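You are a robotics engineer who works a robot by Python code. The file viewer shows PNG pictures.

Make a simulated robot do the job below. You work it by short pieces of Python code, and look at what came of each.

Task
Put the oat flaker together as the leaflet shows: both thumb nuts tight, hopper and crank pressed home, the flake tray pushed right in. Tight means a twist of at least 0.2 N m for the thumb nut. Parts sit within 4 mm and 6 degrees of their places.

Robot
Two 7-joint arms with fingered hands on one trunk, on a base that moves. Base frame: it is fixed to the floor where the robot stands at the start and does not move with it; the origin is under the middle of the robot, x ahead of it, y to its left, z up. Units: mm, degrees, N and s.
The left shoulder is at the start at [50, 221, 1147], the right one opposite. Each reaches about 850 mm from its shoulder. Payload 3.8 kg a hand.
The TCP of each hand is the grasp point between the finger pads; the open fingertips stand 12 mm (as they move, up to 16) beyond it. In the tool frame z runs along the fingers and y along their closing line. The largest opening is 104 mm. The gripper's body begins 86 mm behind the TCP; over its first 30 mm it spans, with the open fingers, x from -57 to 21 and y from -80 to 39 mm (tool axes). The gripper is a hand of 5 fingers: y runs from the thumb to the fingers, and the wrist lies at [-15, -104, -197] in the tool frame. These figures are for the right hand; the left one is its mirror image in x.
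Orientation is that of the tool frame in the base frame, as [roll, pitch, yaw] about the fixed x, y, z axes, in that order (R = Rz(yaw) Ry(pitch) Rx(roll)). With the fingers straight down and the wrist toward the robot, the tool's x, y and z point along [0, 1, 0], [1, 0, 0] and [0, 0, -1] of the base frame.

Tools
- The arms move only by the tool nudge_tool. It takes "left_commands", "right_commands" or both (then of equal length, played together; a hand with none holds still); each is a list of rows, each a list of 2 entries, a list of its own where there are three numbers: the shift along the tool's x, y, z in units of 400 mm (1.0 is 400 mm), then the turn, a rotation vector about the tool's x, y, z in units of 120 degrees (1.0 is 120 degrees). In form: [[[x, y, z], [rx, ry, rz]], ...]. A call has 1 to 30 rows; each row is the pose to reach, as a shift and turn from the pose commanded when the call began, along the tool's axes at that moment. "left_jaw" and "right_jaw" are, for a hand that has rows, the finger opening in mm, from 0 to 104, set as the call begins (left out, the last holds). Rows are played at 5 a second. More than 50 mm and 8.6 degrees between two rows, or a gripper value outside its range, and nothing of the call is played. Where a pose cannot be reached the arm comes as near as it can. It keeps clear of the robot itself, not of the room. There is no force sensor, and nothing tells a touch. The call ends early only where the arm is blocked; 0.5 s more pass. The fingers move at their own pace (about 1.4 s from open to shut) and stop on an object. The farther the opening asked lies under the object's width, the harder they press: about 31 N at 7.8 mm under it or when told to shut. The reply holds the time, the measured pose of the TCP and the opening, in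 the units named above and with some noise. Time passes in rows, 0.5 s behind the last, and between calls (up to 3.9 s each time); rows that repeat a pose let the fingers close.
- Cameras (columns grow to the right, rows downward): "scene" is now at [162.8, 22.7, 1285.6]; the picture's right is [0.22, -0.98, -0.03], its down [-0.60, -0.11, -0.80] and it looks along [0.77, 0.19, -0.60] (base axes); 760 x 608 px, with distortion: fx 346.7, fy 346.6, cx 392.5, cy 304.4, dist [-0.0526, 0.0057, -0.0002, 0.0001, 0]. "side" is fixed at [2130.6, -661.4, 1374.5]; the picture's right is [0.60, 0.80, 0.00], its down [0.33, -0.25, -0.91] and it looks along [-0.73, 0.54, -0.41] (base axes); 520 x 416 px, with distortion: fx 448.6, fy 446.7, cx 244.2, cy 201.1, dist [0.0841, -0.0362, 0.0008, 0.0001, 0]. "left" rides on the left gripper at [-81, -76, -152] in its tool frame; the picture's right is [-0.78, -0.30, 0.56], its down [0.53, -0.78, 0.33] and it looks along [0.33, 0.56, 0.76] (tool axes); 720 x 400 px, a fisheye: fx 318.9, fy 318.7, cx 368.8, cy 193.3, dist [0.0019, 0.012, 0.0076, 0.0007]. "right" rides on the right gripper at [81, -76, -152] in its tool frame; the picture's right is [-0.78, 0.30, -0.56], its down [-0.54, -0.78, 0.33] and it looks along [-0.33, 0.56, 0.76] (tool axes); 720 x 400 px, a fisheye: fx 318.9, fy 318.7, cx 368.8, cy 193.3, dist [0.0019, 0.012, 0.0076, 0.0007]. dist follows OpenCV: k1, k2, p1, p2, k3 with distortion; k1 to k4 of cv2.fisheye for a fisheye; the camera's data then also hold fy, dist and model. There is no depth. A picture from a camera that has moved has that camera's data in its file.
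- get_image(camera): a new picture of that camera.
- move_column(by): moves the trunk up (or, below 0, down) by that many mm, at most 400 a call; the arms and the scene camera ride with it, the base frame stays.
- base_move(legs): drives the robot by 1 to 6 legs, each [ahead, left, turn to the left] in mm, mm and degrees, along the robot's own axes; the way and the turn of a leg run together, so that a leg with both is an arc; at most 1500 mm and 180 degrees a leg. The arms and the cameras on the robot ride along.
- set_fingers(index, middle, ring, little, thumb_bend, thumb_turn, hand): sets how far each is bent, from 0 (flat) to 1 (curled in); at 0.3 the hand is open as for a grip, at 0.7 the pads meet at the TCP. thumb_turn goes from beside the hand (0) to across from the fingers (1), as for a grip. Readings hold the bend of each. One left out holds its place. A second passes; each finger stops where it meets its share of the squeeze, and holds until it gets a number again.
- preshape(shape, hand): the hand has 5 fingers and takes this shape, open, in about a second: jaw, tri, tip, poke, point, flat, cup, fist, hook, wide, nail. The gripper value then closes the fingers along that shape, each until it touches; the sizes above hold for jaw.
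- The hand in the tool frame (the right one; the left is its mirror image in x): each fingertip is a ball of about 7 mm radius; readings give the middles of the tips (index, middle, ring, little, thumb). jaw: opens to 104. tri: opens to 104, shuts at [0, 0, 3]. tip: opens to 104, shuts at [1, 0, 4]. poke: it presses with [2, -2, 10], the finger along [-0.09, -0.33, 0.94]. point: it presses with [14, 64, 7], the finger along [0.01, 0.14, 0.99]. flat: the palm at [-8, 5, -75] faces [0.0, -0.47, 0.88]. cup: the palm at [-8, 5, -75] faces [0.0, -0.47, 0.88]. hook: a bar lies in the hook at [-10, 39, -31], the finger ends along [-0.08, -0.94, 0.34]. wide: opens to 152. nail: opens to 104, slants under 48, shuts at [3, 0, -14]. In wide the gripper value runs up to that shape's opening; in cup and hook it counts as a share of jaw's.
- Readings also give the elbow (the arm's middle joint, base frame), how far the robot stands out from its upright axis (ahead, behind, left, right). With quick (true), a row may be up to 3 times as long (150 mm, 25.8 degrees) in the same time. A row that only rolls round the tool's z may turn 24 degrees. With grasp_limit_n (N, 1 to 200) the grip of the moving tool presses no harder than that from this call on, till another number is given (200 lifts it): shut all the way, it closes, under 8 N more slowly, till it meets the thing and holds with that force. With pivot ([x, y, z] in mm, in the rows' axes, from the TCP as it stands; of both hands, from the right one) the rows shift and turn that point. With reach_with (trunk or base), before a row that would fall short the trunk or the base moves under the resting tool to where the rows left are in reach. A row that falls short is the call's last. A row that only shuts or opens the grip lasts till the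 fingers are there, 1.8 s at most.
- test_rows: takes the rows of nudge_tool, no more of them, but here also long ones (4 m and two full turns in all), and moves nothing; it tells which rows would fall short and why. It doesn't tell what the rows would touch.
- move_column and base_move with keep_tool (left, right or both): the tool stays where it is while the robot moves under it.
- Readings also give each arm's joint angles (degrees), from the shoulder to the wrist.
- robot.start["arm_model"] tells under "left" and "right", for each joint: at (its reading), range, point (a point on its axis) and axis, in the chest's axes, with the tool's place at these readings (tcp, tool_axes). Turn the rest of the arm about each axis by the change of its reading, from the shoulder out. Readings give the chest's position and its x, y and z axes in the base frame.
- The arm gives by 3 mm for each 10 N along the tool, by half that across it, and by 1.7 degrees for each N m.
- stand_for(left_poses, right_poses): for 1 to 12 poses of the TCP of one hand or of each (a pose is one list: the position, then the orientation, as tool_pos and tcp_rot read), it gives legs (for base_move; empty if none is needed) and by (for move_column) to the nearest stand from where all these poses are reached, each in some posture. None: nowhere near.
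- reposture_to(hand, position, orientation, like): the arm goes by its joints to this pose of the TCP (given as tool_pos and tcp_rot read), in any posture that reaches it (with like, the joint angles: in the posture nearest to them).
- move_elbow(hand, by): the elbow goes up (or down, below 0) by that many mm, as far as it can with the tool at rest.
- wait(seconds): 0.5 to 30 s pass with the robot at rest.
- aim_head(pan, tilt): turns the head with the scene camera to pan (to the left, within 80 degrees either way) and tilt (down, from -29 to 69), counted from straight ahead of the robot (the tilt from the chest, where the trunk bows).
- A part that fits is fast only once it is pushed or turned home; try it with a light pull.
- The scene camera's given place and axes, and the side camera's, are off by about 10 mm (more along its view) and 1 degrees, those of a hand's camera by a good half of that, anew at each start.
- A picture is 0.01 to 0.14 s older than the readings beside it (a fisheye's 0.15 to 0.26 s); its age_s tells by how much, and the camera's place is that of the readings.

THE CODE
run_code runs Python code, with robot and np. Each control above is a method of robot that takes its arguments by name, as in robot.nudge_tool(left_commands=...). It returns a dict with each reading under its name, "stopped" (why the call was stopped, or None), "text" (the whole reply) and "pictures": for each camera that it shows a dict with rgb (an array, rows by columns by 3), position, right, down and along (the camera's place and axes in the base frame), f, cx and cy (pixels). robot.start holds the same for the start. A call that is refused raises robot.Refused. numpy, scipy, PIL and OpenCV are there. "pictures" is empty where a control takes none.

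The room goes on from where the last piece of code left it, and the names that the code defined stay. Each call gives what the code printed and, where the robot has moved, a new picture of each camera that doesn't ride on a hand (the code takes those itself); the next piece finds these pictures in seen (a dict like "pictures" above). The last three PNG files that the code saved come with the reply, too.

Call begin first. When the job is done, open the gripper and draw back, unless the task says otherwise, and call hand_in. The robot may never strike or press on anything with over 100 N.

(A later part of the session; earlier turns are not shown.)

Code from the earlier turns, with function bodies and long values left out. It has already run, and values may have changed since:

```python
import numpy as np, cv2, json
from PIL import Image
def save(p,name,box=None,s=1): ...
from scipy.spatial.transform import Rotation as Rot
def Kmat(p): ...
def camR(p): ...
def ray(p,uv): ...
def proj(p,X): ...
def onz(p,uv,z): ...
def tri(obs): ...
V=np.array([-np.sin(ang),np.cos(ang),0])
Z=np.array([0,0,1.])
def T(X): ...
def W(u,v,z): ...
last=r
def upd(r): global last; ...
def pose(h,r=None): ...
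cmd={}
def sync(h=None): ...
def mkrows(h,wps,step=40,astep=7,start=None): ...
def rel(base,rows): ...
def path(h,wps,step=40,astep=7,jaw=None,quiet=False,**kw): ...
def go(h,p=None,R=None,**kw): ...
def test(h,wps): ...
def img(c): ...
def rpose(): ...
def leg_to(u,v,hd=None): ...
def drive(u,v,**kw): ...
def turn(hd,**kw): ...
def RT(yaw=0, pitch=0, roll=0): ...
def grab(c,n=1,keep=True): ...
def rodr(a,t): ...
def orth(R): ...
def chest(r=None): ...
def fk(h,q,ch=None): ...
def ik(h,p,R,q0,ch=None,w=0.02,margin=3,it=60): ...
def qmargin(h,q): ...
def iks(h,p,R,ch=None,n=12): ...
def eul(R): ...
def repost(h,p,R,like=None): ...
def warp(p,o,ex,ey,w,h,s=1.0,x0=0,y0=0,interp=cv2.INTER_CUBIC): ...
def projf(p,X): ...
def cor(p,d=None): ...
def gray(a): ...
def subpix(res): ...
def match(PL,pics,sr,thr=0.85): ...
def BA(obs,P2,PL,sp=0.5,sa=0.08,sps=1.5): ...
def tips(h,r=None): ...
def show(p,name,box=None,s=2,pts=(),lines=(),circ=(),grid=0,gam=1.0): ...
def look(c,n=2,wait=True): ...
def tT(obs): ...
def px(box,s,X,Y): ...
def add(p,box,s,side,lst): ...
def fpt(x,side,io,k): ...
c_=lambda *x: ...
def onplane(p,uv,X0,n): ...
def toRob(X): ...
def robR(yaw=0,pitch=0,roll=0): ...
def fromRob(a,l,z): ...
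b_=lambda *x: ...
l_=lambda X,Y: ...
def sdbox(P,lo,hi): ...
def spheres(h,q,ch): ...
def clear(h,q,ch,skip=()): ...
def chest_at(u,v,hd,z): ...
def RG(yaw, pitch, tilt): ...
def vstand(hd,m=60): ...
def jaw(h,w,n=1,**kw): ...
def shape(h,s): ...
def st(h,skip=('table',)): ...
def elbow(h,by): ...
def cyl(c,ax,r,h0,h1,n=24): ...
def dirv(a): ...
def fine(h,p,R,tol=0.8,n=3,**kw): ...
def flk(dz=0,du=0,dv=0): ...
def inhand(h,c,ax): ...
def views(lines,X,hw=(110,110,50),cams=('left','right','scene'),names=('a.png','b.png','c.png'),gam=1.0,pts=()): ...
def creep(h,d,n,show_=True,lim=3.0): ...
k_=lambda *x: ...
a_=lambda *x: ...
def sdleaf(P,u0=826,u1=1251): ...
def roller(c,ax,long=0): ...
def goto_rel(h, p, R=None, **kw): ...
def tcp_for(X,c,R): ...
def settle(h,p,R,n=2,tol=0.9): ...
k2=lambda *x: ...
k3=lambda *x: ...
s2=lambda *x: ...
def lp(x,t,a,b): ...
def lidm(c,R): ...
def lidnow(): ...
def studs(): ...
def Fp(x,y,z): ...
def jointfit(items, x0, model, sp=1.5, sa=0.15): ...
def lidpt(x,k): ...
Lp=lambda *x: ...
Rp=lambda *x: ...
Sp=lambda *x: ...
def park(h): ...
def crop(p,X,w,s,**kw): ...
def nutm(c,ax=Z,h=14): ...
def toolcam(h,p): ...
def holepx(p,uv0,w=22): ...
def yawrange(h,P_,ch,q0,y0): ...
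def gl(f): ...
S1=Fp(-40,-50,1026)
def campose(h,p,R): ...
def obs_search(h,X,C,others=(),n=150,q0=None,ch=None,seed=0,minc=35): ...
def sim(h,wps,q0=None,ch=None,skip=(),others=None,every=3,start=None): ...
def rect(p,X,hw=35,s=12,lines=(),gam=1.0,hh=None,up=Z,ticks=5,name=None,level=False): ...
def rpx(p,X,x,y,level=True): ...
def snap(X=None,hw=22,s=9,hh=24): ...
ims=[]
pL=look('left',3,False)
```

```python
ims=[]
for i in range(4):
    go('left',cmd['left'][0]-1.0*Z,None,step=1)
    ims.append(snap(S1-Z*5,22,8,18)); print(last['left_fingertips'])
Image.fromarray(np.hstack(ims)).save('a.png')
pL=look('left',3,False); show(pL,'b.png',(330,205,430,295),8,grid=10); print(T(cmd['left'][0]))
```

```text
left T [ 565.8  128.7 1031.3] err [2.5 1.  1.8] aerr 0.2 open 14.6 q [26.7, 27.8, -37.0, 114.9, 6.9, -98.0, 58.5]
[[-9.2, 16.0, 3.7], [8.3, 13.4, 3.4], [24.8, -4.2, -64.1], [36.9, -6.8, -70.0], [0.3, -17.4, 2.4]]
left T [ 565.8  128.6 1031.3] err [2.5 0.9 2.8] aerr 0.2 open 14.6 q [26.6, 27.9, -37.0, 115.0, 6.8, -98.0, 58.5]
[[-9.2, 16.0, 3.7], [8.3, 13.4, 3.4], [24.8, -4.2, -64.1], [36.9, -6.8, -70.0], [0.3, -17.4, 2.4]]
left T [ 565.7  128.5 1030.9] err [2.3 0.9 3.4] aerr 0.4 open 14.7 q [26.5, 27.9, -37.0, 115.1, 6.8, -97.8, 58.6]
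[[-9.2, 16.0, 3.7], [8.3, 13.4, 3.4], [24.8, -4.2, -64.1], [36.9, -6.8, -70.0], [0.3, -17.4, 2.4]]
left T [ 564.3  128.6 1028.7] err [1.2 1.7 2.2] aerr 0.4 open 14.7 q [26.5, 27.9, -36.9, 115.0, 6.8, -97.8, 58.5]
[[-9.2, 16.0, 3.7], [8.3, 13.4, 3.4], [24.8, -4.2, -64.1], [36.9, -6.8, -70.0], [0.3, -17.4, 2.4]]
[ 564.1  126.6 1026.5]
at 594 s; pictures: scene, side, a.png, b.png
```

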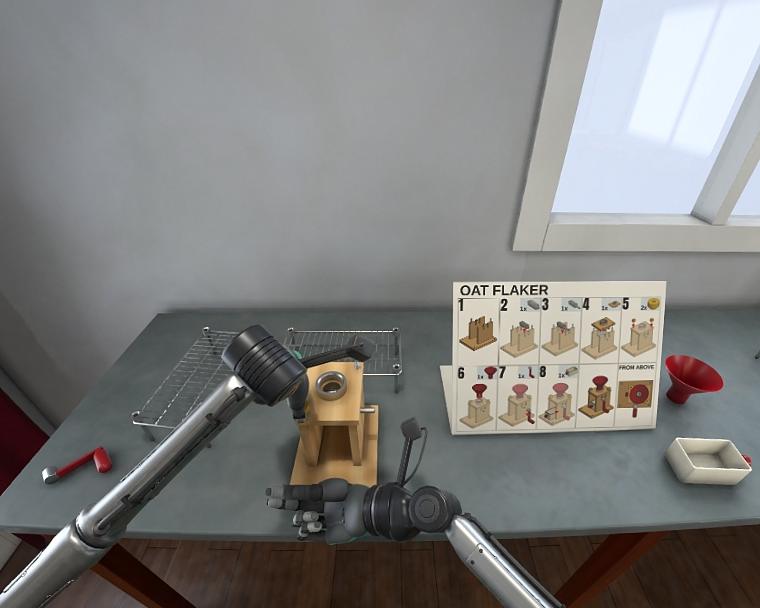

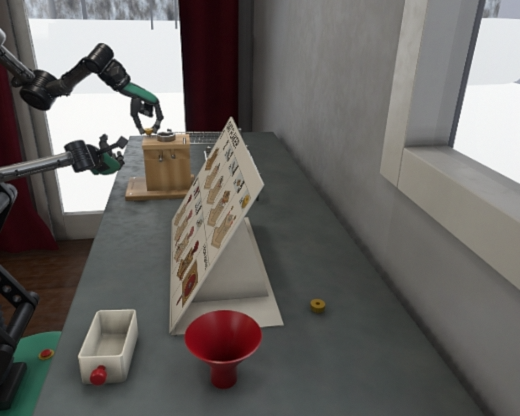

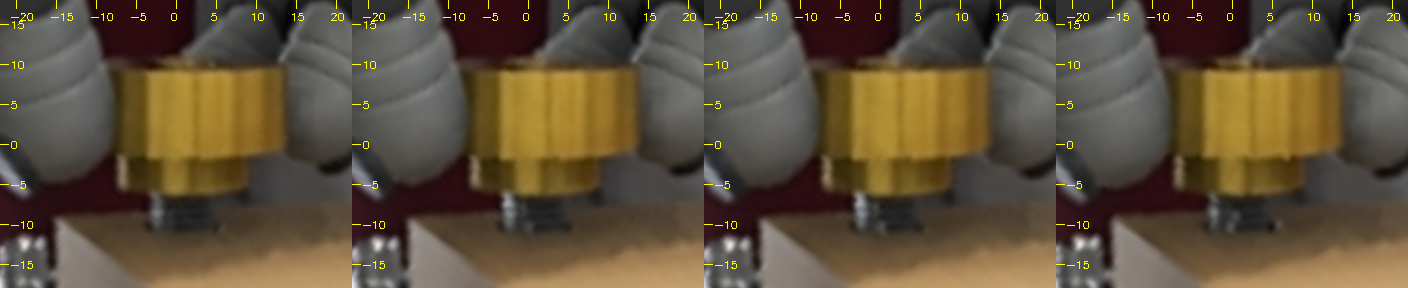

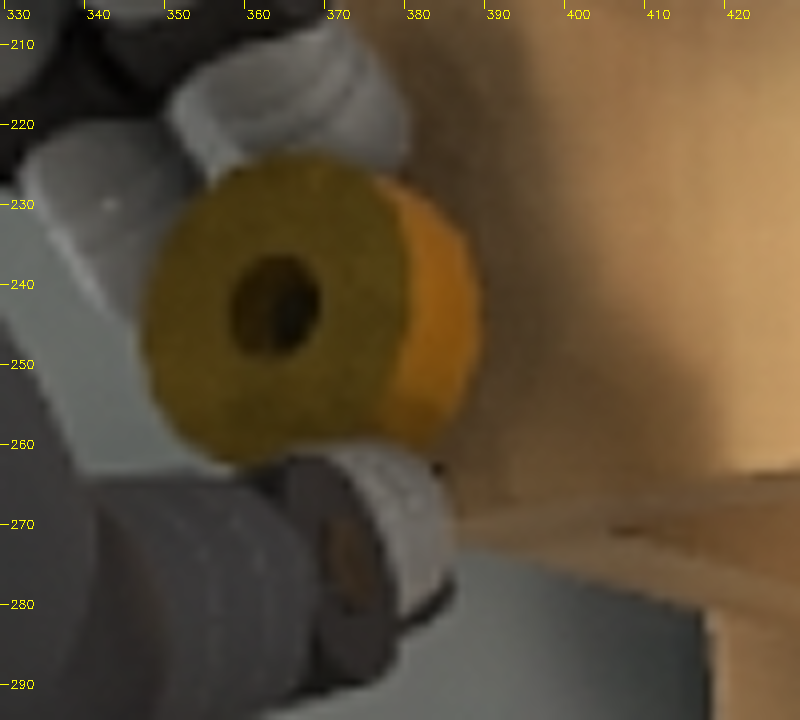

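```python
cN=np.array([-3.0,-0.8,0])
CN=cmd['left'][0]+cmd['left'][1]@cN
def twist(h,C,c,y0,y1,z0,z1,da=7,**kw):
    n=max(1,int(np.ceil(abs(y1-y0)/da))); wp=[]
    for i in range(1,n+1):
        R=RT(y0+(y1-y0)*i/n,0); X=np.r_[C[:2],z0+(z1-z0)*i/n]; wp.append((X-R@c,R))
    return path(h,wp,astep=8.4,**kw)
ims=[]
twist('left',CN,cN,20,20,1028,1028)
for y0,y1 in [(20,-10),(-10,-40),(-40,-70),(-70,-100)]:
    twist('left',CN,cN,y0,y1,1028,1028,da=5)
    ims.append(snap(S1-Z*5,22,8,18)); print(last['left_fingertips'])
    if last['stopped']: break
Image.fromarray(np.hstack(ims)).save('a.png')
pL=look('left',3,False); show(pL,'b.png',(330,205,430,295),8,grid=10); print(T(cmd['left'][0]))
```

```text
left T [ 564.3  128.5 1028.8] err [1.1 1.6 0.8] aerr 0.4 open 14.7 q [26.5, 27.9, -36.9, 114.9, 6.9, -97.8, 58.5]
left T [ 564.6  130.2 1029.4] err [1.2 1.6 1.4] aerr 0.2 open 14.6 q [25.1, 37.4, -33.2, 116.3, 27.0, -80.1, 33.1]
[[-9.2, 16.0, 3.7], [8.9, 13.4, 4.2], [24.8, -4.2, -64.1], [36.9, -6.8, -70.0], [-1.0, -17.2, 4.1]]
left T [ 566.3  131.  1029.8] err [1.6 1.  1.8] aerr 0.4 open 14.5 q [28.5, 42.5, -32.5, 109.7, 52.5, -69.6, -0.6]
[[-9.2, 16.0, 3.7], [8.9, 13.4, 4.2], [24.8, -4.2, -64.1], [36.9, -6.8, -70.0], [0.8, -18.1, 3.6]]
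left T [ 569.3  132.3 1027.9] err [ 3.3  0.9 -0.1] aerr 0.3 open 14.2 q [36.1, 40.2, -34.6, 97.0, 74.7, -75.1, -38.1]
[[-8.6, 15.0, 4.0], [9.5, 11.6, 3.6], [24.8, -4.2, -64.1], [36.9, -6.8, -70.0], [-0.2, -18.0, 4.0]]
left T [ 571.4  131.4 1028.5] err [3.4 0.1 0.5] aerr 0.2 open 14.2 q [45.5, 33.5, -38.8, 81.6, 85.4, -90.2, -69.1]
[[-8.9, 13.5, 4.5], [7.8, 12.5, 3.6], [24.8, -4.2, -64.1], [36.9, -6.8, -70.0], [0.2, -19.6, 4.6]]
[ 568.5  129.7 1028. ]
at 603 s; pictures: scene, side, a.png, b.png
```

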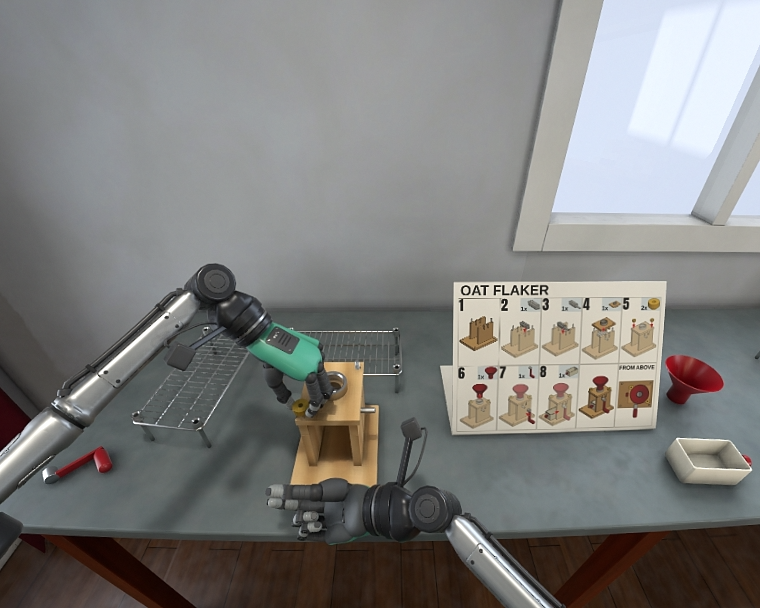

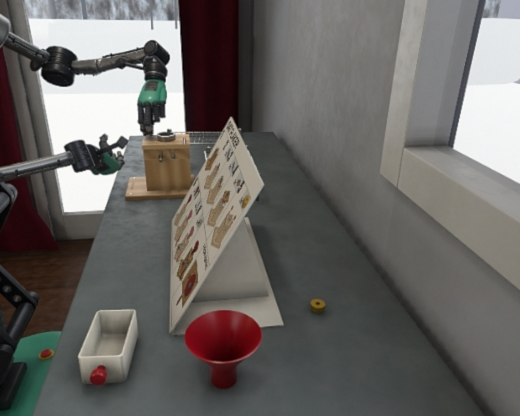

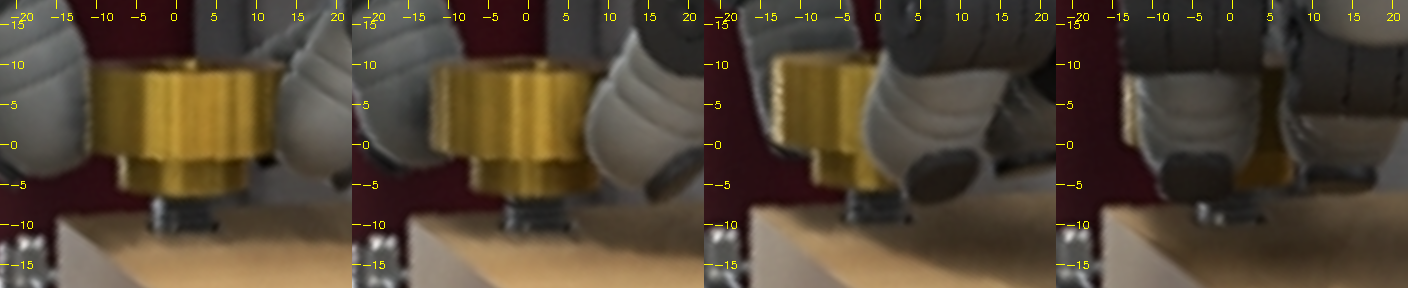

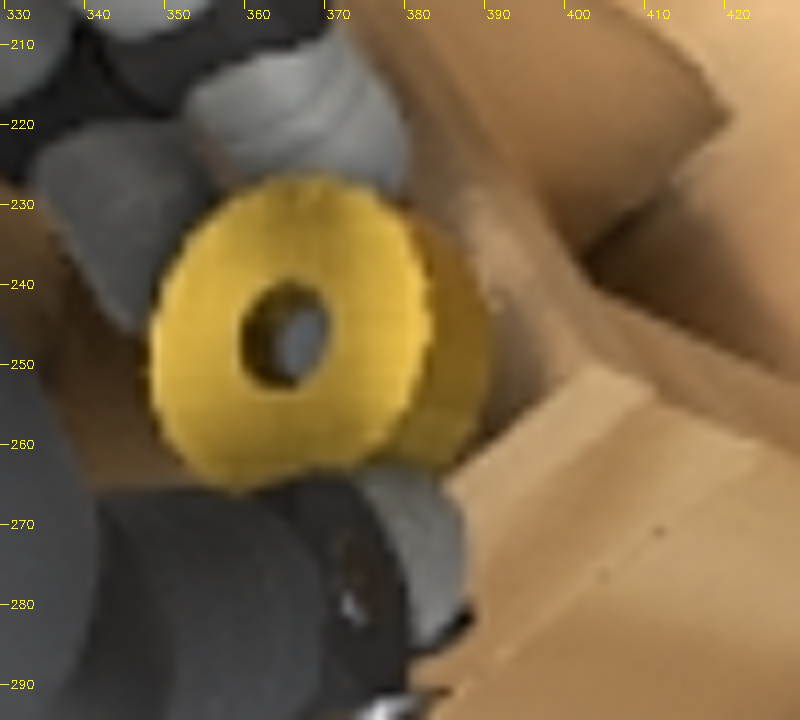

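```python
jaw('left',28,3); print(last['left_opening'],last['left_fingertips'])
c0=np.array([0,-1.0,0])
twist('left',CN,c0,-100,20,1030.5,1030.5)
def snap2(X=None,n=4):
    p=look('right',n); return rect(p,S1-Z*5 if X is None else X,22,14,hh=18,level=True)
im1=snap2(); Image.fromarray(im1).save('a.png')
pL=look('left',3,False); show(pL,'b.png',(320,195,430,295),8,grid=10); print(last['left_opening'],last['left_fingertips'])
```

```text
29.7 [[-9.7, 20.8, 4.5], [9.2, 21.3, 4.5], [24.3, -7.3, -56.1], [36.6, -8.7, -62.4], [0.0, -22.8, 3.0]]
left T [ 569.1  129.6 1031.8] err [2.9 0.5 1.3] aerr 0.3 open 27.5 q [27.9, 27.9, -38.4, 114.3, 7.2, -98.5, 59.9]
27.5 [[-9.7, 20.8, 4.5], [9.2, 21.3, 4.5], [24.3, -7.3, -56.1], [36.6, -8.7, -62.4], [0.0, -20.9, 3.7]]
at 609 s; pictures: scene, side, a.png, b.png
```

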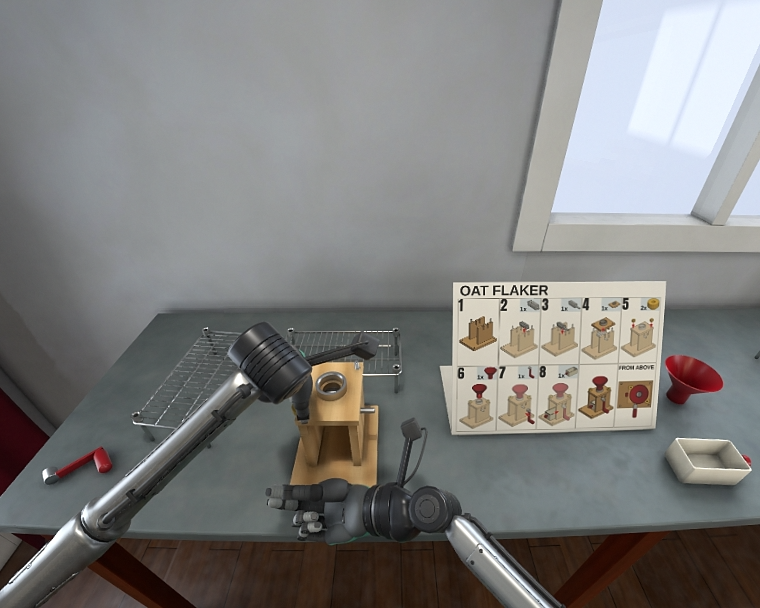

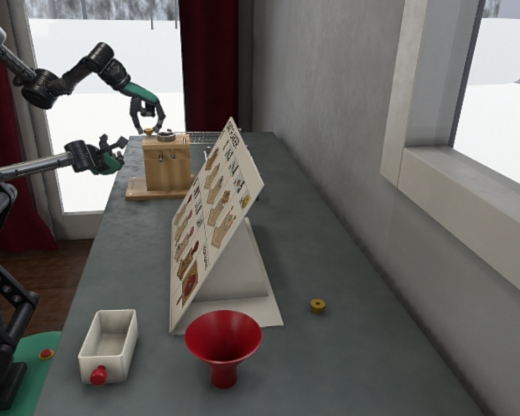

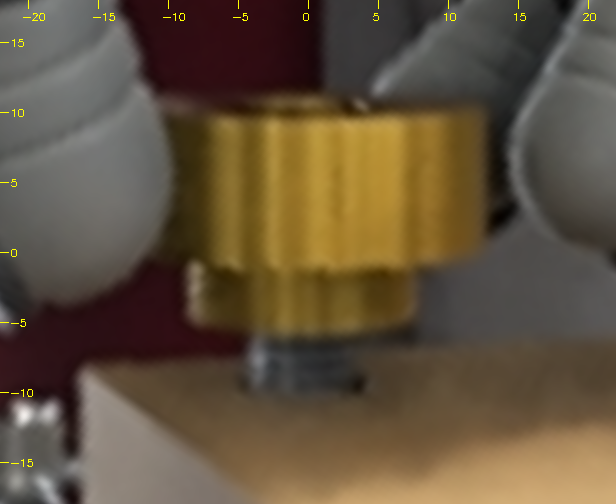

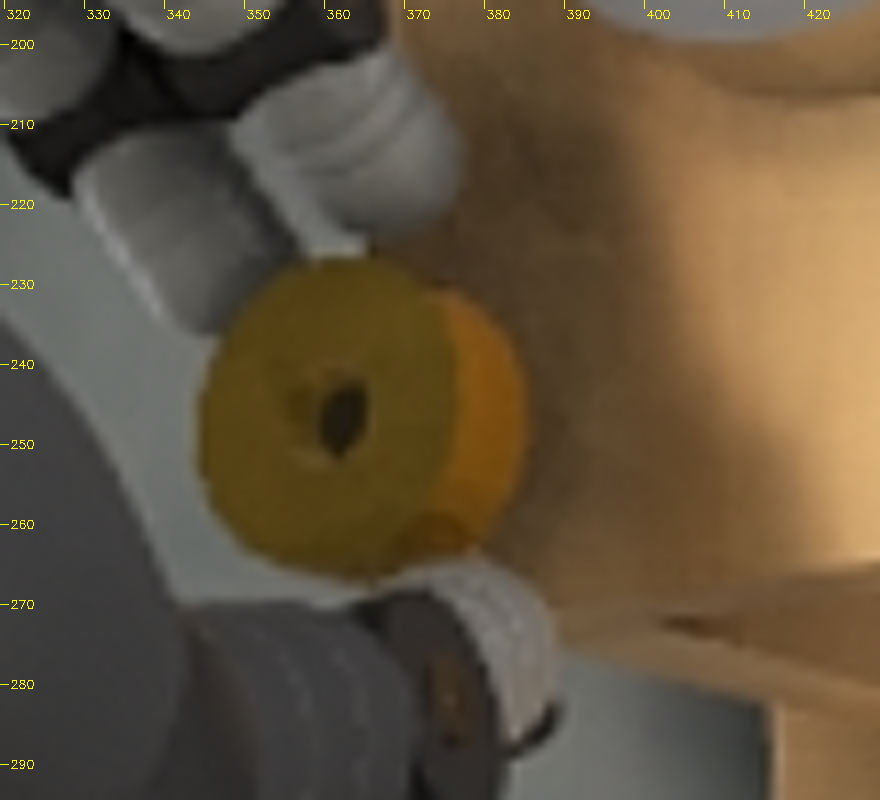

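```python
pRf=look('right',4)
def snap3(n=4,s=10):
    p=dict(pRf); p['rgb']=look('right',n)['rgb']; return rect(p,S1-Z*5,20,s,hh=18,level=True)
def stroke(h,C,c,y0,y1,z,dz,F,op=29,back=True,verb=True):
    jaw(h,0,5,grasp_limit_n=F); a=(last[h+'_opening'],np.array(last[h+'_fingertips'])[[0,1,4]].tolist())
    twist(h,C,c,y0,y1,z,z-dz,quiet=True); stp=last['stopped']
    p,R=pose(h); b=(last[h+'_opening'],np.array(last[h+'_fingertips'])[[0,1,4]].tolist())
    if verb: print('grip',a,'\n end',b,'err',(p-cmd[h][0]).round(1),'rv',np.degrees(Rot.from_matrix(cmd[h][1].T@R).as_rotvec()).round(1),stp)
    if back and not stp:
        jaw(h,op,3); twist(h,C,c,y1,y0,z-dz,z-dz,quiet=True)
ims=[snap3()]; zN=1030.0
for k in range(3):
    stroke('left',CN,c0,20,-100,zN,0.5,10); zN-=0.4
    ims.append(snap3())
    if last['stopped']: break
Image.fromarray(np.hstack(ims)).save('a.png')
```

```text
grip (17.1, [[-8.0, 15.5, 4.2], [8.7, 17.8, 3.9], [0.2, -16.5, 2.6]]) 
 end (17.2, [[-8.8, 13.6, 2.2], [8.5, 16.4, 3.0], [-0.7, -16.6, 2.8]]) err [0.8 0.6 0.8] rv [-0.3  0.1 -0.4] None
grip (18.2, [[-8.8, 14.9, 3.5], [9.0, 15.4, 3.2], [0.1, -18.4, 3.1]]) 
 end (16.2, [[-8.7, 12.9, 4.3], [9.3, 13.0, 3.7], [-1.9, -18.9, 3.9]]) err [2.6 1.1 0. ] rv [-0.4  0.4 -0.2] None
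grip (19.0, [[-7.9, 14.9, 4.3], [8.9, 16.9, 3.8], [-0.9, -16.0, 2.3]]) 
 end (17.4, [[-8.9, 13.4, 4.4], [7.6, 16.0, 4.7], [-1.0, -17.7, 3.1]]) err [ 0.2  2.2 -0.5] rv [-0.5  0.4  0. ] None
at 647 s; pictures: scene, side, a.png
```

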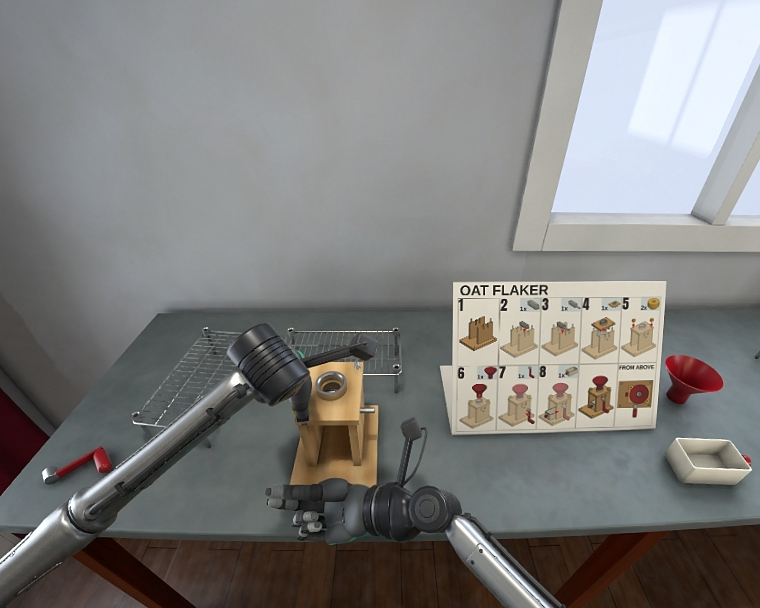

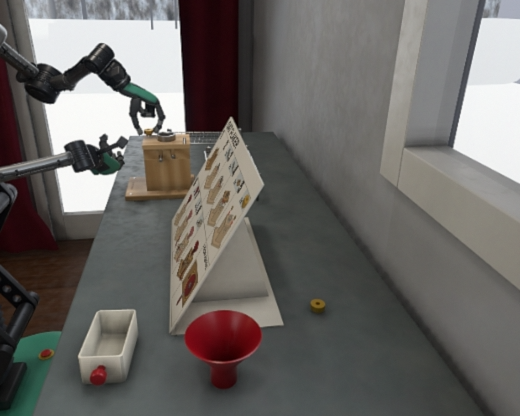

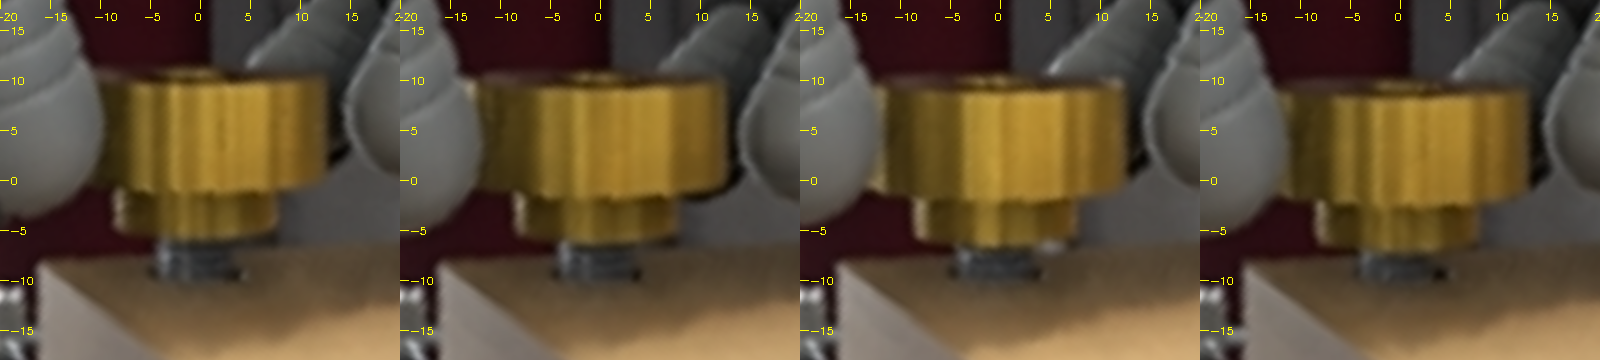

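```python
ims=[]
for k in range(6):
    stroke('left',CN,c0,20,-100,zN,0.5,10); zN-=0.42
    ims.append(snap3())
    if last['stopped']: break
while len(ims)<6: ims.append(ims[-1]*0)
Image.fromarray(np.vstack([np.hstack(ims[:3]),np.hstack(ims[3:])])).save('a.png'); print(zN)
```

```text
grip (19.5, [[-8.1, 15.8, 3.7], [9.0, 16.2, 3.9], [-0.1, -17.9, 3.9]]) 
 end (18.7, [[-9.3, 15.1, 2.5], [9.5, 14.2, 3.4], [-2.3, -18.5, 3.3]]) err [1.8 1.7 0.6] rv [-0.3  0.4 -0.3] None
grip (18.6, [[-9.3, 15.7, 4.2], [9.7, 16.8, 4.0], [0.5, -17.5, 2.9]]) 
 end (18.8, [[-9.5, 13.4, 3.7], [8.9, 15.8, 3.2], [0.6, -17.8, 2.8]]) err [ 0.3  0.7 -0.1] rv [-0.   0.3  0.1] None
grip (18.4, [[-8.9, 15.2, 3.6], [8.4, 16.2, 4.7], [-1.2, -17.1, 3.2]]) 
 end (18.7, [[-8.4, 13.7, 2.5], [9.9, 15.0, 4.4], [-0.5, -19.3, 3.4]]) err [0.8 1.3 0.5] rv [-0.2  0.2 -0.3] None
grip (20.2, [[-7.8, 15.4, 4.5], [9.0, 16.8, 4.4], [-0.1, -17.9, 3.0]]) 
 end (20.5, [[-8.6, 14.1, 2.9], [9.3, 14.3, 3.0], [-1.0, -17.8, 2.6]]) err [1.1 1.5 0.2] rv [-0.5  0.1 -0.1] None
grip (16.0, [[-9.7, 14.9, 3.7], [9.5, 16.0, 4.0], [-0.1, -17.2, 2.6]]) 
 end (15.0, [[-9.1, 14.6, 4.4], [8.4, 14.1, 3.1], [0.8, -19.3, 4.2]]) err [1.4 1.9 2.3] rv [-0.2  0.1  0. ] None
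grip (17.7, [[-9.0, 13.2, 4.2], [8.8, 16.3, 4.2], [-0.4, -16.7, 3.0]]) 
 end (16.3, [[-9.0, 13.2, 4.2], [9.0, 15.5, 4.0], [-1.5, -16.6, 2.6]]) err [-0.5  0.5 -0.8] rv [-0.4  0.4 -0.4] None
1026.2799999999993
at 719 s; pictures: scene, side, a.png
```

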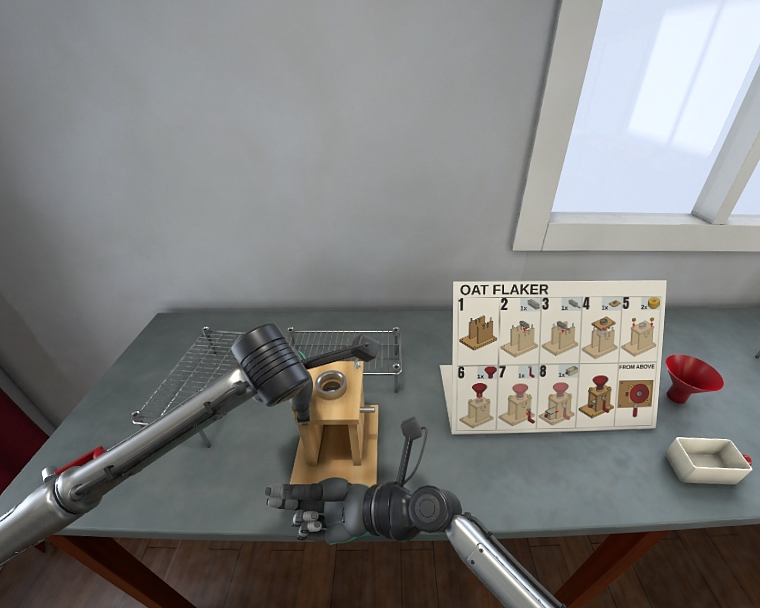

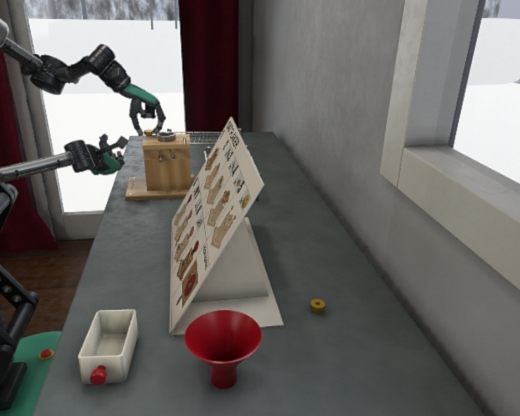

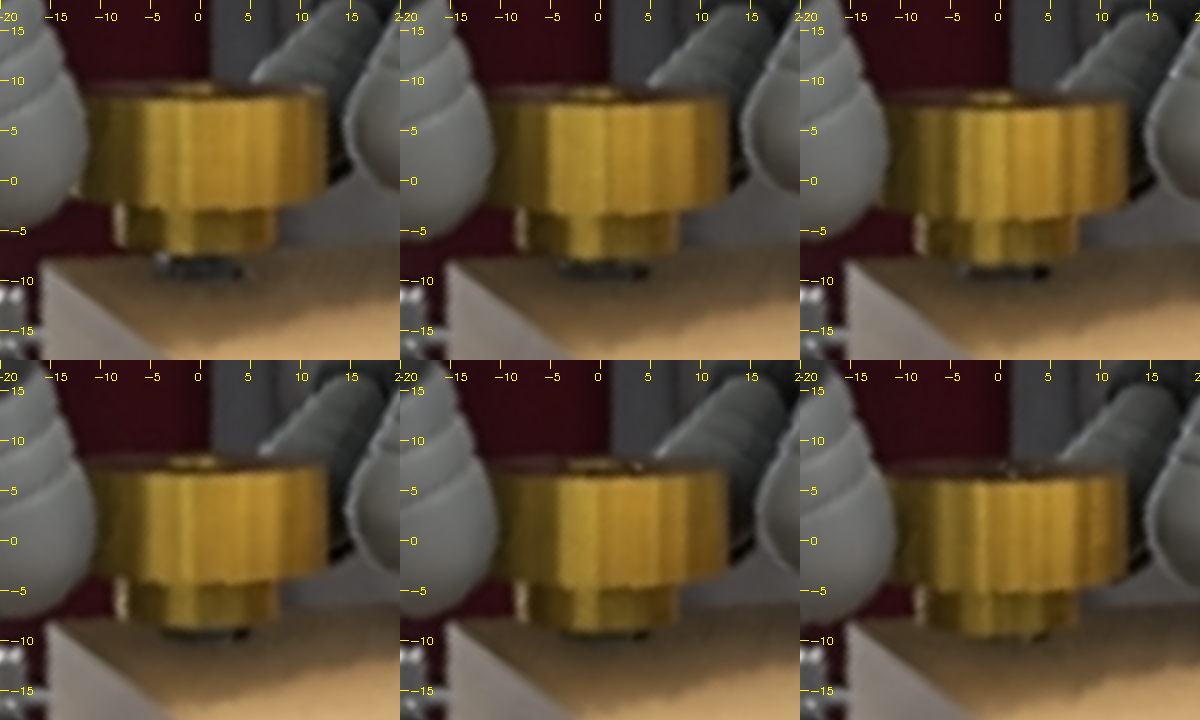

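```python
st('left',('table','flaker')); print(last['left_joint angles'])
ims=[snap3()]
for k in range(3):
    stroke('left',CN,c0,20,-100,zN,0.4,14); zN-=0.3
    ims.append(snap3())
    if last['stopped']: break
Image.fromarray(np.hstack(ims)).save('a.png'); print(zN)
pL=look('left',3,False); show(pL,'b.png',(320,195,430,295),8,grid=10)
```

```text
clear (168, 'rack1', 'palm') elbow [ 334.2 -164.  1151. ] qm 19.099999999999994
[37.3, 36.3, -50.1, 114.2, 16.4, -95.9, 70.3]
grip (17.4, [[-8.4, 14.2, 4.3], [8.7, 16.4, 4.0], [-2.0, -17.3, 3.1]]) 
 end (17.8, [[-9.1, 12.7, 4.0], [8.8, 14.4, 3.1], [-3.3, -17.1, 1.4]]) err [ 0.7  1.5 -0.6] rv [ 0.   0.3 -0.2] None
grip (15.1, [[-9.2, 14.0, 4.2], [8.3, 17.5, 4.5], [-0.7, -16.2, 3.2]]) 
 end (15.4, [[-8.2, 11.5, 2.9], [9.3, 14.5, 3.6], [-1.0, -17.2, 2.8]]) err [-0.3  0.9  0.1] rv [-0.4  0.2 -0.3] None
grip (17.7, [[-8.7, 14.4, 4.3], [7.9, 14.5, 4.0], [-1.2, -18.5, 3.0]]) 
 end (17.2, [[-7.9, 12.8, 2.9], [10.1, 13.2, 2.8], [-2.9, -19.0, 2.6]]) err [1.7 0.9 0.9] rv [-0.3  0.  -0.2] None
1025.3799999999994
at 755 s; pictures: scene, side, a.png, b.png
```

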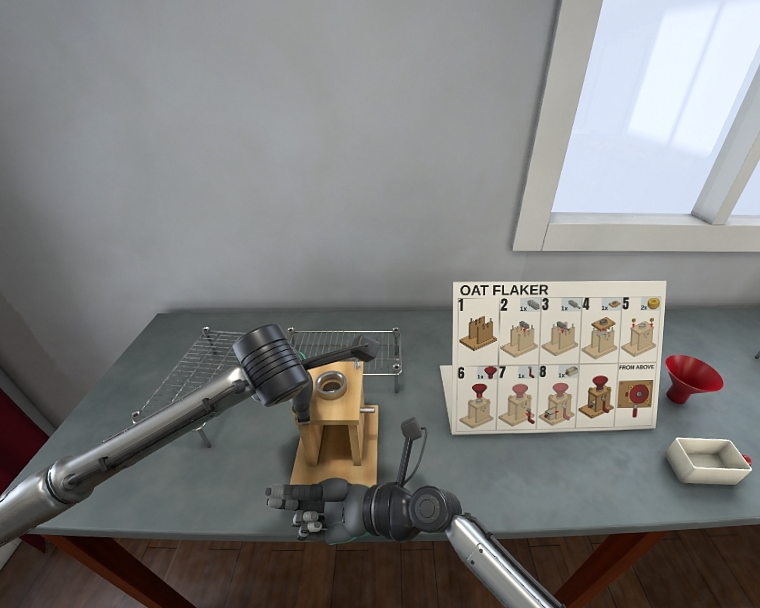

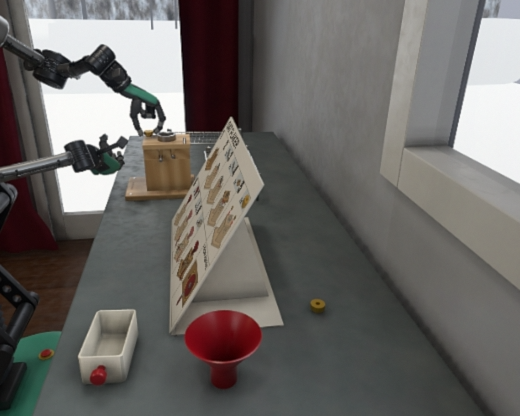

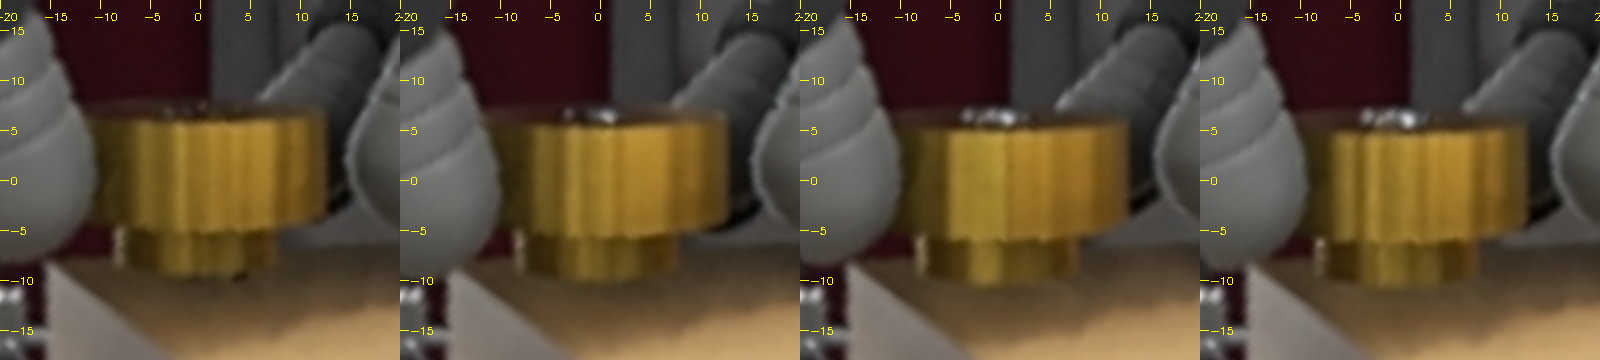

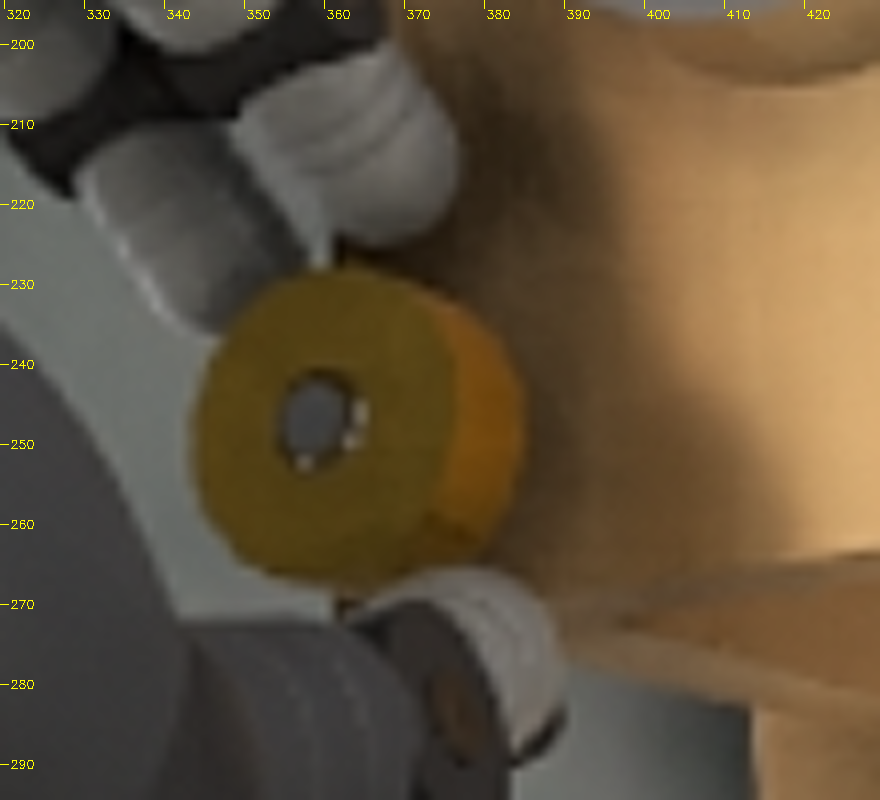

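```python
ims=[snap3()]
for k in range(3):
    stroke('left',CN,c0,20,-100,zN,0.2,14)
    ims.append(snap3())
    if last['stopped']: break
Image.fromarray(np.hstack(ims)).save('a.png'); print(zN,last['left_joint angles'])
```

```text
grip (17.2, [[-9.2, 13.2, 4.0], [9.1, 16.4, 4.1], [0.0, -17.4, 3.1]]) 
 end (10.5, [[-7.1, 6.6, 2.3], [9.5, 12.1, 2.4], [-11.4, -4.5, -0.9]]) err [ 2.  -4.7  0.2] rv [-0.3  0.1 -0.2] None
grip (17.6, [[-8.9, 14.0, 4.5], [9.7, 16.3, 4.3], [-0.3, -16.7, 3.7]]) 
 end (8.2, [[-8.3, 7.2, 2.4], [9.4, 7.7, 2.2], [-12.8, 0.4, -1.8]]) err [ 2.9 -4.8 -0.2] rv [-0.4 -0.2  0.1] None
grip (19.4, [[-9.3, 12.7, 3.1], [8.9, 17.0, 4.1], [0.4, -17.0, 3.3]]) 
 end (8.1, [[-8.2, 6.9, 3.2], [9.5, 8.9, 2.1], [-12.6, 2.5, -1.3]]) err [ 3.5 -4.4 -1. ] rv [-0.4  0.2 -0.1] None
1025.3799999999994 [45.0, 40.6, -58.8, 113.8, 22.0, -93.3, 76.8]
at 795 s; pictures: scene, side, a.png
```

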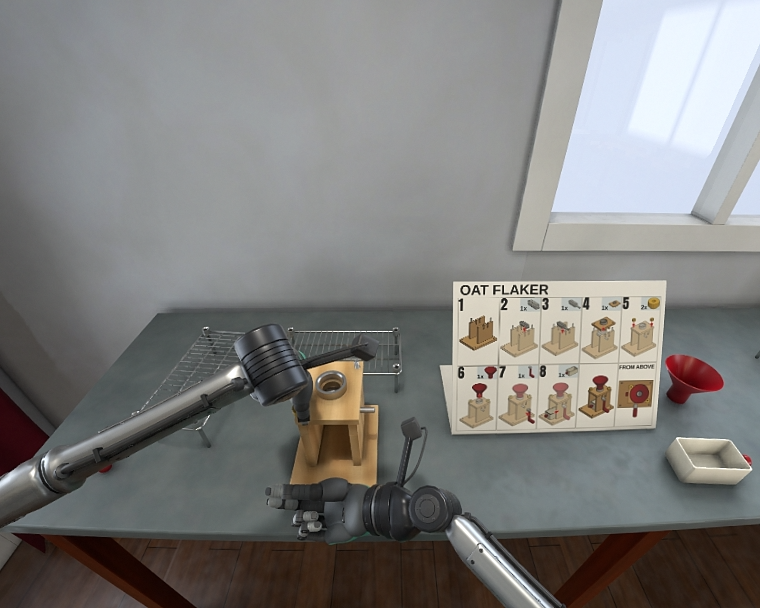

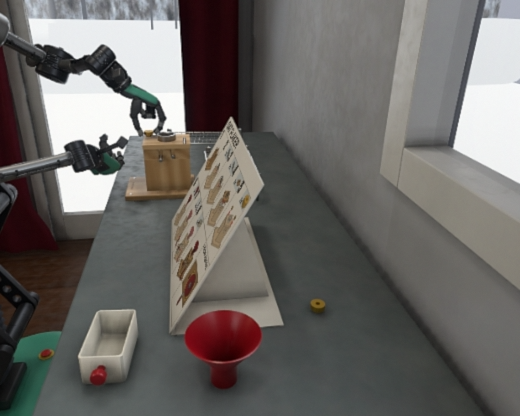

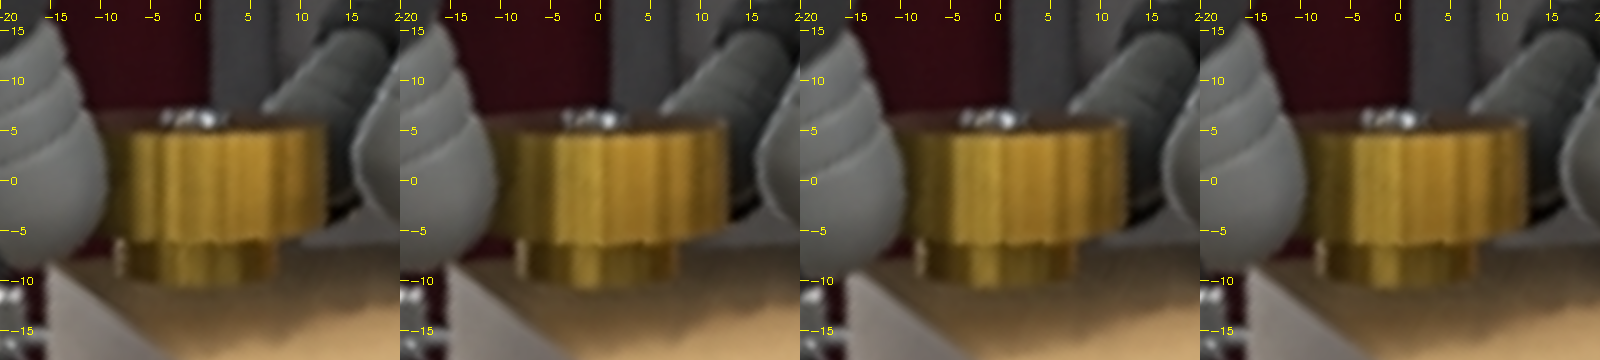

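```python
def tighten(h,C,c,y0,z,F,dy=6,n=6,snapf=None):
    jaw(h,0,7,grasp_limit_n=F); out=[]
    def rep(y):
        p,R=pose(h); print(y,'open',last[h+'_opening'],np.array(last[h+'_fingertips'])[[0,1,4]].tolist(),'e',(p-cmd[h][0]).round(1),'rv',np.degrees(Rot.from_matrix(cmd[h][1].T@R).as_rotvec()).round(1),last['stopped'])
    rep(y0); y=y0
    for i in range(n):
        twist(h,C,c,y,y-dy,z,z,da=3,quiet=True); y-=dy; rep(y)
        if snapf: out.append(snapf())
        if last['stopped'] or abs(last[h+'_fingertips'][4][0])>8: break
    jaw(h,29,4); twist(h,C,c,y,y0,z,z,quiet=True)
    return out
b4=snap3()
o=tighten('left',CN,c0,20,1025.4,200,snapf=lambda:snap3(2))
ims=[b4]+o+[snap3()]
while len(ims)<8: ims.append(ims[-1]*0)
Image.fromarray(np.vstack([np.hstack(ims[:4]),np.hstack(ims[4:])])).save('a.png')
```

```text
20 open 15.8 [[-9.2, 11.0, 3.0], [10.3, 14.3, 2.7], [0.6, -15.9, 2.0]] e [ 4.4  0.6 -0.2] rv [-0.3 -0.2 -0.3] None
14 open 14.6 [[-9.7, 10.5, 3.2], [11.4, 14.3, 2.7], [-1.2, -15.0, 1.3]] e [3.2 0.2 0.5] rv [ 0.1 -0.1 -0.3] None
8 open 14.5 [[-9.7, 10.5, 3.2], [10.9, 14.2, 3.0], [-1.9, -15.5, 1.8]] e [2.7 0.2 0.6] rv [ 0.  -0.  -0.4] None
2 open 13.5 [[-10.5, 4.8, 1.2], [10.1, 15.9, 2.5], [-0.4, -15.0, 2.8]] e [ 6.5 -1.1  0.4] rv [-0.  -0.1 -0.1] None
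-4 open 14.0 [[-7.6, 5.0, 1.1], [6.4, 17.2, 5.0], [0.8, -13.3, 1.7]] e [ 7.5 -3.1 -0.5] rv [-0.2 -0.4 -0.1] None
-10 open 13.7 [[-7.0, 5.1, 1.2], [3.2, 16.2, 2.5], [0.3, -13.4, 0.9]] e [ 8.4 -5.1 -1.8] rv [-0.1 -0.3  0.3] None
-16 open 12.7 [[-6.1, 5.2, 2.2], [4.0, 15.5, 3.0], [0.1, -12.7, 0.8]] e [ 7.8 -5.5 -1.6] rv [-0.4 -0.5 -0. ] None
at 810 s; pictures: scene, side, a.png
```

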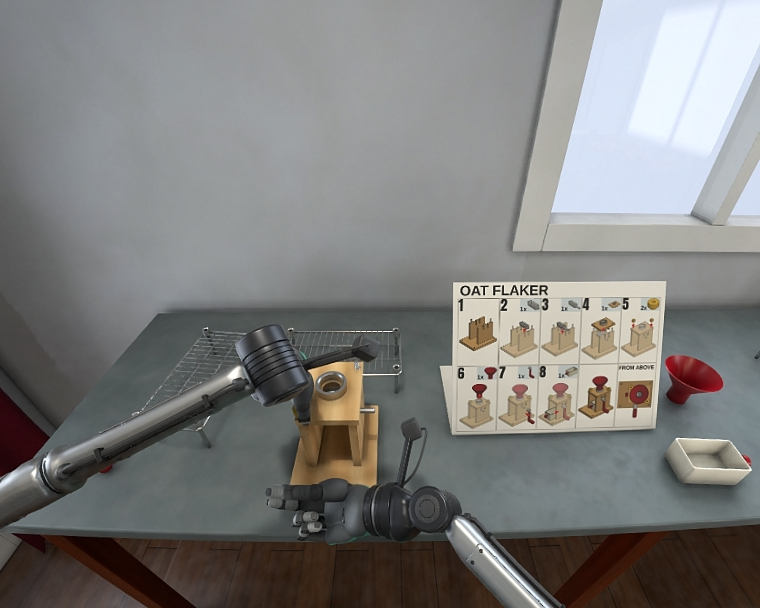

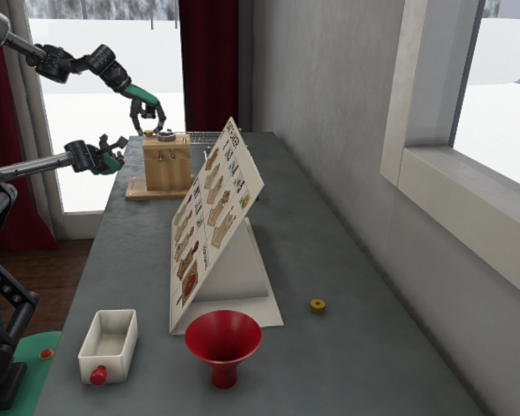

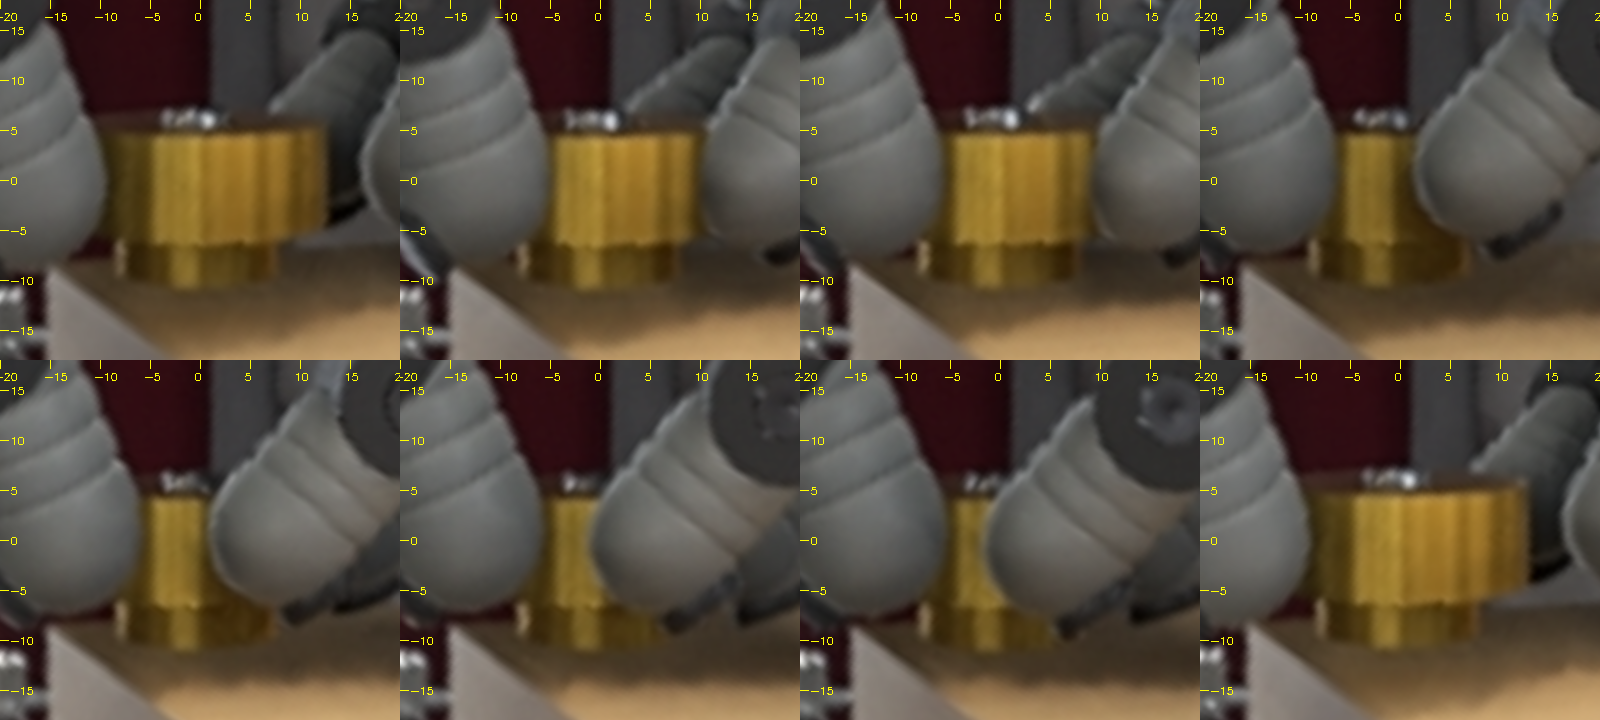

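```python
def prof(im,y0,y1,x0,x1,s=10): return im[int((18-y1)*s):int((18-y0)*s),int((x0+20)*s):int((x1+20)*s)].astype(float).mean((0,2))
def shift1(a,b,m=12):
    best=[]
    for k in range(-m,m+1):
        A_=a[m:-m]; B_=b[m+k:len(b)-m+k]; best.append(np.corrcoef(np.gradient(A_),np.gradient(B_))[0,1])
    i=int(np.argmax(best)); 
    if 0<i<2*m: d=(best[i-1]-best[i+1])/(2*(best[i-1]-2*best[i]+best[i+1]))
    else: d=0
    return round((i-m+d)/10,2),round(best[i],2)
A0,A1=ims[0],ims[-1]
print('face',shift1(prof(A0,-4,3,-7,9),prof(A1,-4,3,-7,9)),'stud',shift1(prof(A0,5.3,7,-6,5),prof(A1,5.3,7,-6,5)),'bg',shift1(prof(A0,10,15,-4,5),prof(A1,10,15,-4,5)))
for k in (1,2): print(k,'face',shift1(prof(A0,-4,3,-4,9),prof(ims[k],-4,3,-4,9)),'stud',shift1(prof(A0,5.3,7,-6,3),prof(ims[k],5.3,7,-6,3)))
nut1_ref=A1.copy()
print(last['text'])
```

```text
face (np.float64(0.11), np.float64(1.0)) stud (np.float64(0.08), np.float64(0.98)) bg (np.float64(0.01), np.float64(1.0))
1 face (np.float64(0.28), np.float64(0.99)) stud (np.float64(0.3), np.float64(0.98))
2 face (np.float64(0.26), np.float64(0.96)) stud (np.float64(0.34), np.float64(0.97))
time_s: 810.1
left_tool_pos: [964.5, -133.8, 1025.6]
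left_tcp_rot: [179.8, 0.1, 171.3]
left_opening: 30.1
left_shape: tri
left_bend: [0.59, 0.59, 0.95, 0.96, 0.59, 1.0]
left_fingertips: [[-7.7, 21.8, 3.6], [8.8, 21.9, 4.0], [25.5, -6.7, -55.3], [36.2, -9.4, -62.3], [-0.2, -21.6, 2.9]]
left_joint angles: [45.0, 40.4, -59.0, 113.7, 22.0, -93.3, 76.6]
left_elbow: [607.5, -258.9, 1178.7]
right_tool_pos: [890.4, -219.4, 978.8]
right_tcp_rot: [-75.2, -20.2, 58.7]
right_opening: 48.6
right_shape: tri
right_bend: [0.51, 0.51, 0.95, 0.96, 0.52, 1.0]
right_fingertips: [[9.5, 30.3, 3.5], [-8.1, 31.8, 4.0], [-24.8, -6.2, -55.2], [-36.7, -8.3, -61.9], [1.1, -32.9, 2.5]]
right_joint angles: [7.3, 11.4, -41.0, 92.0, 72.4, -43.6, 91.6]
right_elbow: [1115.8, -684.7, 1050.2]
trunk travel left (down, up): [-406.0, 51.0]
robot x, y, heading: [857.7, -617.2, 60.9]
stands out: [530.0, 367.0, 465.0, 353.0]
chest position: [842.9, -640.0, 1336.5]
chest axes: [[0.4879, 0.8729, -0.0078], [-0.8729, 0.4879, 0.0], [0.0038, 0.0068, 1.0]]
head pan, tilt: [0.0, 35.0]
at 810 s; pictures: none, as the robot has not moved
```

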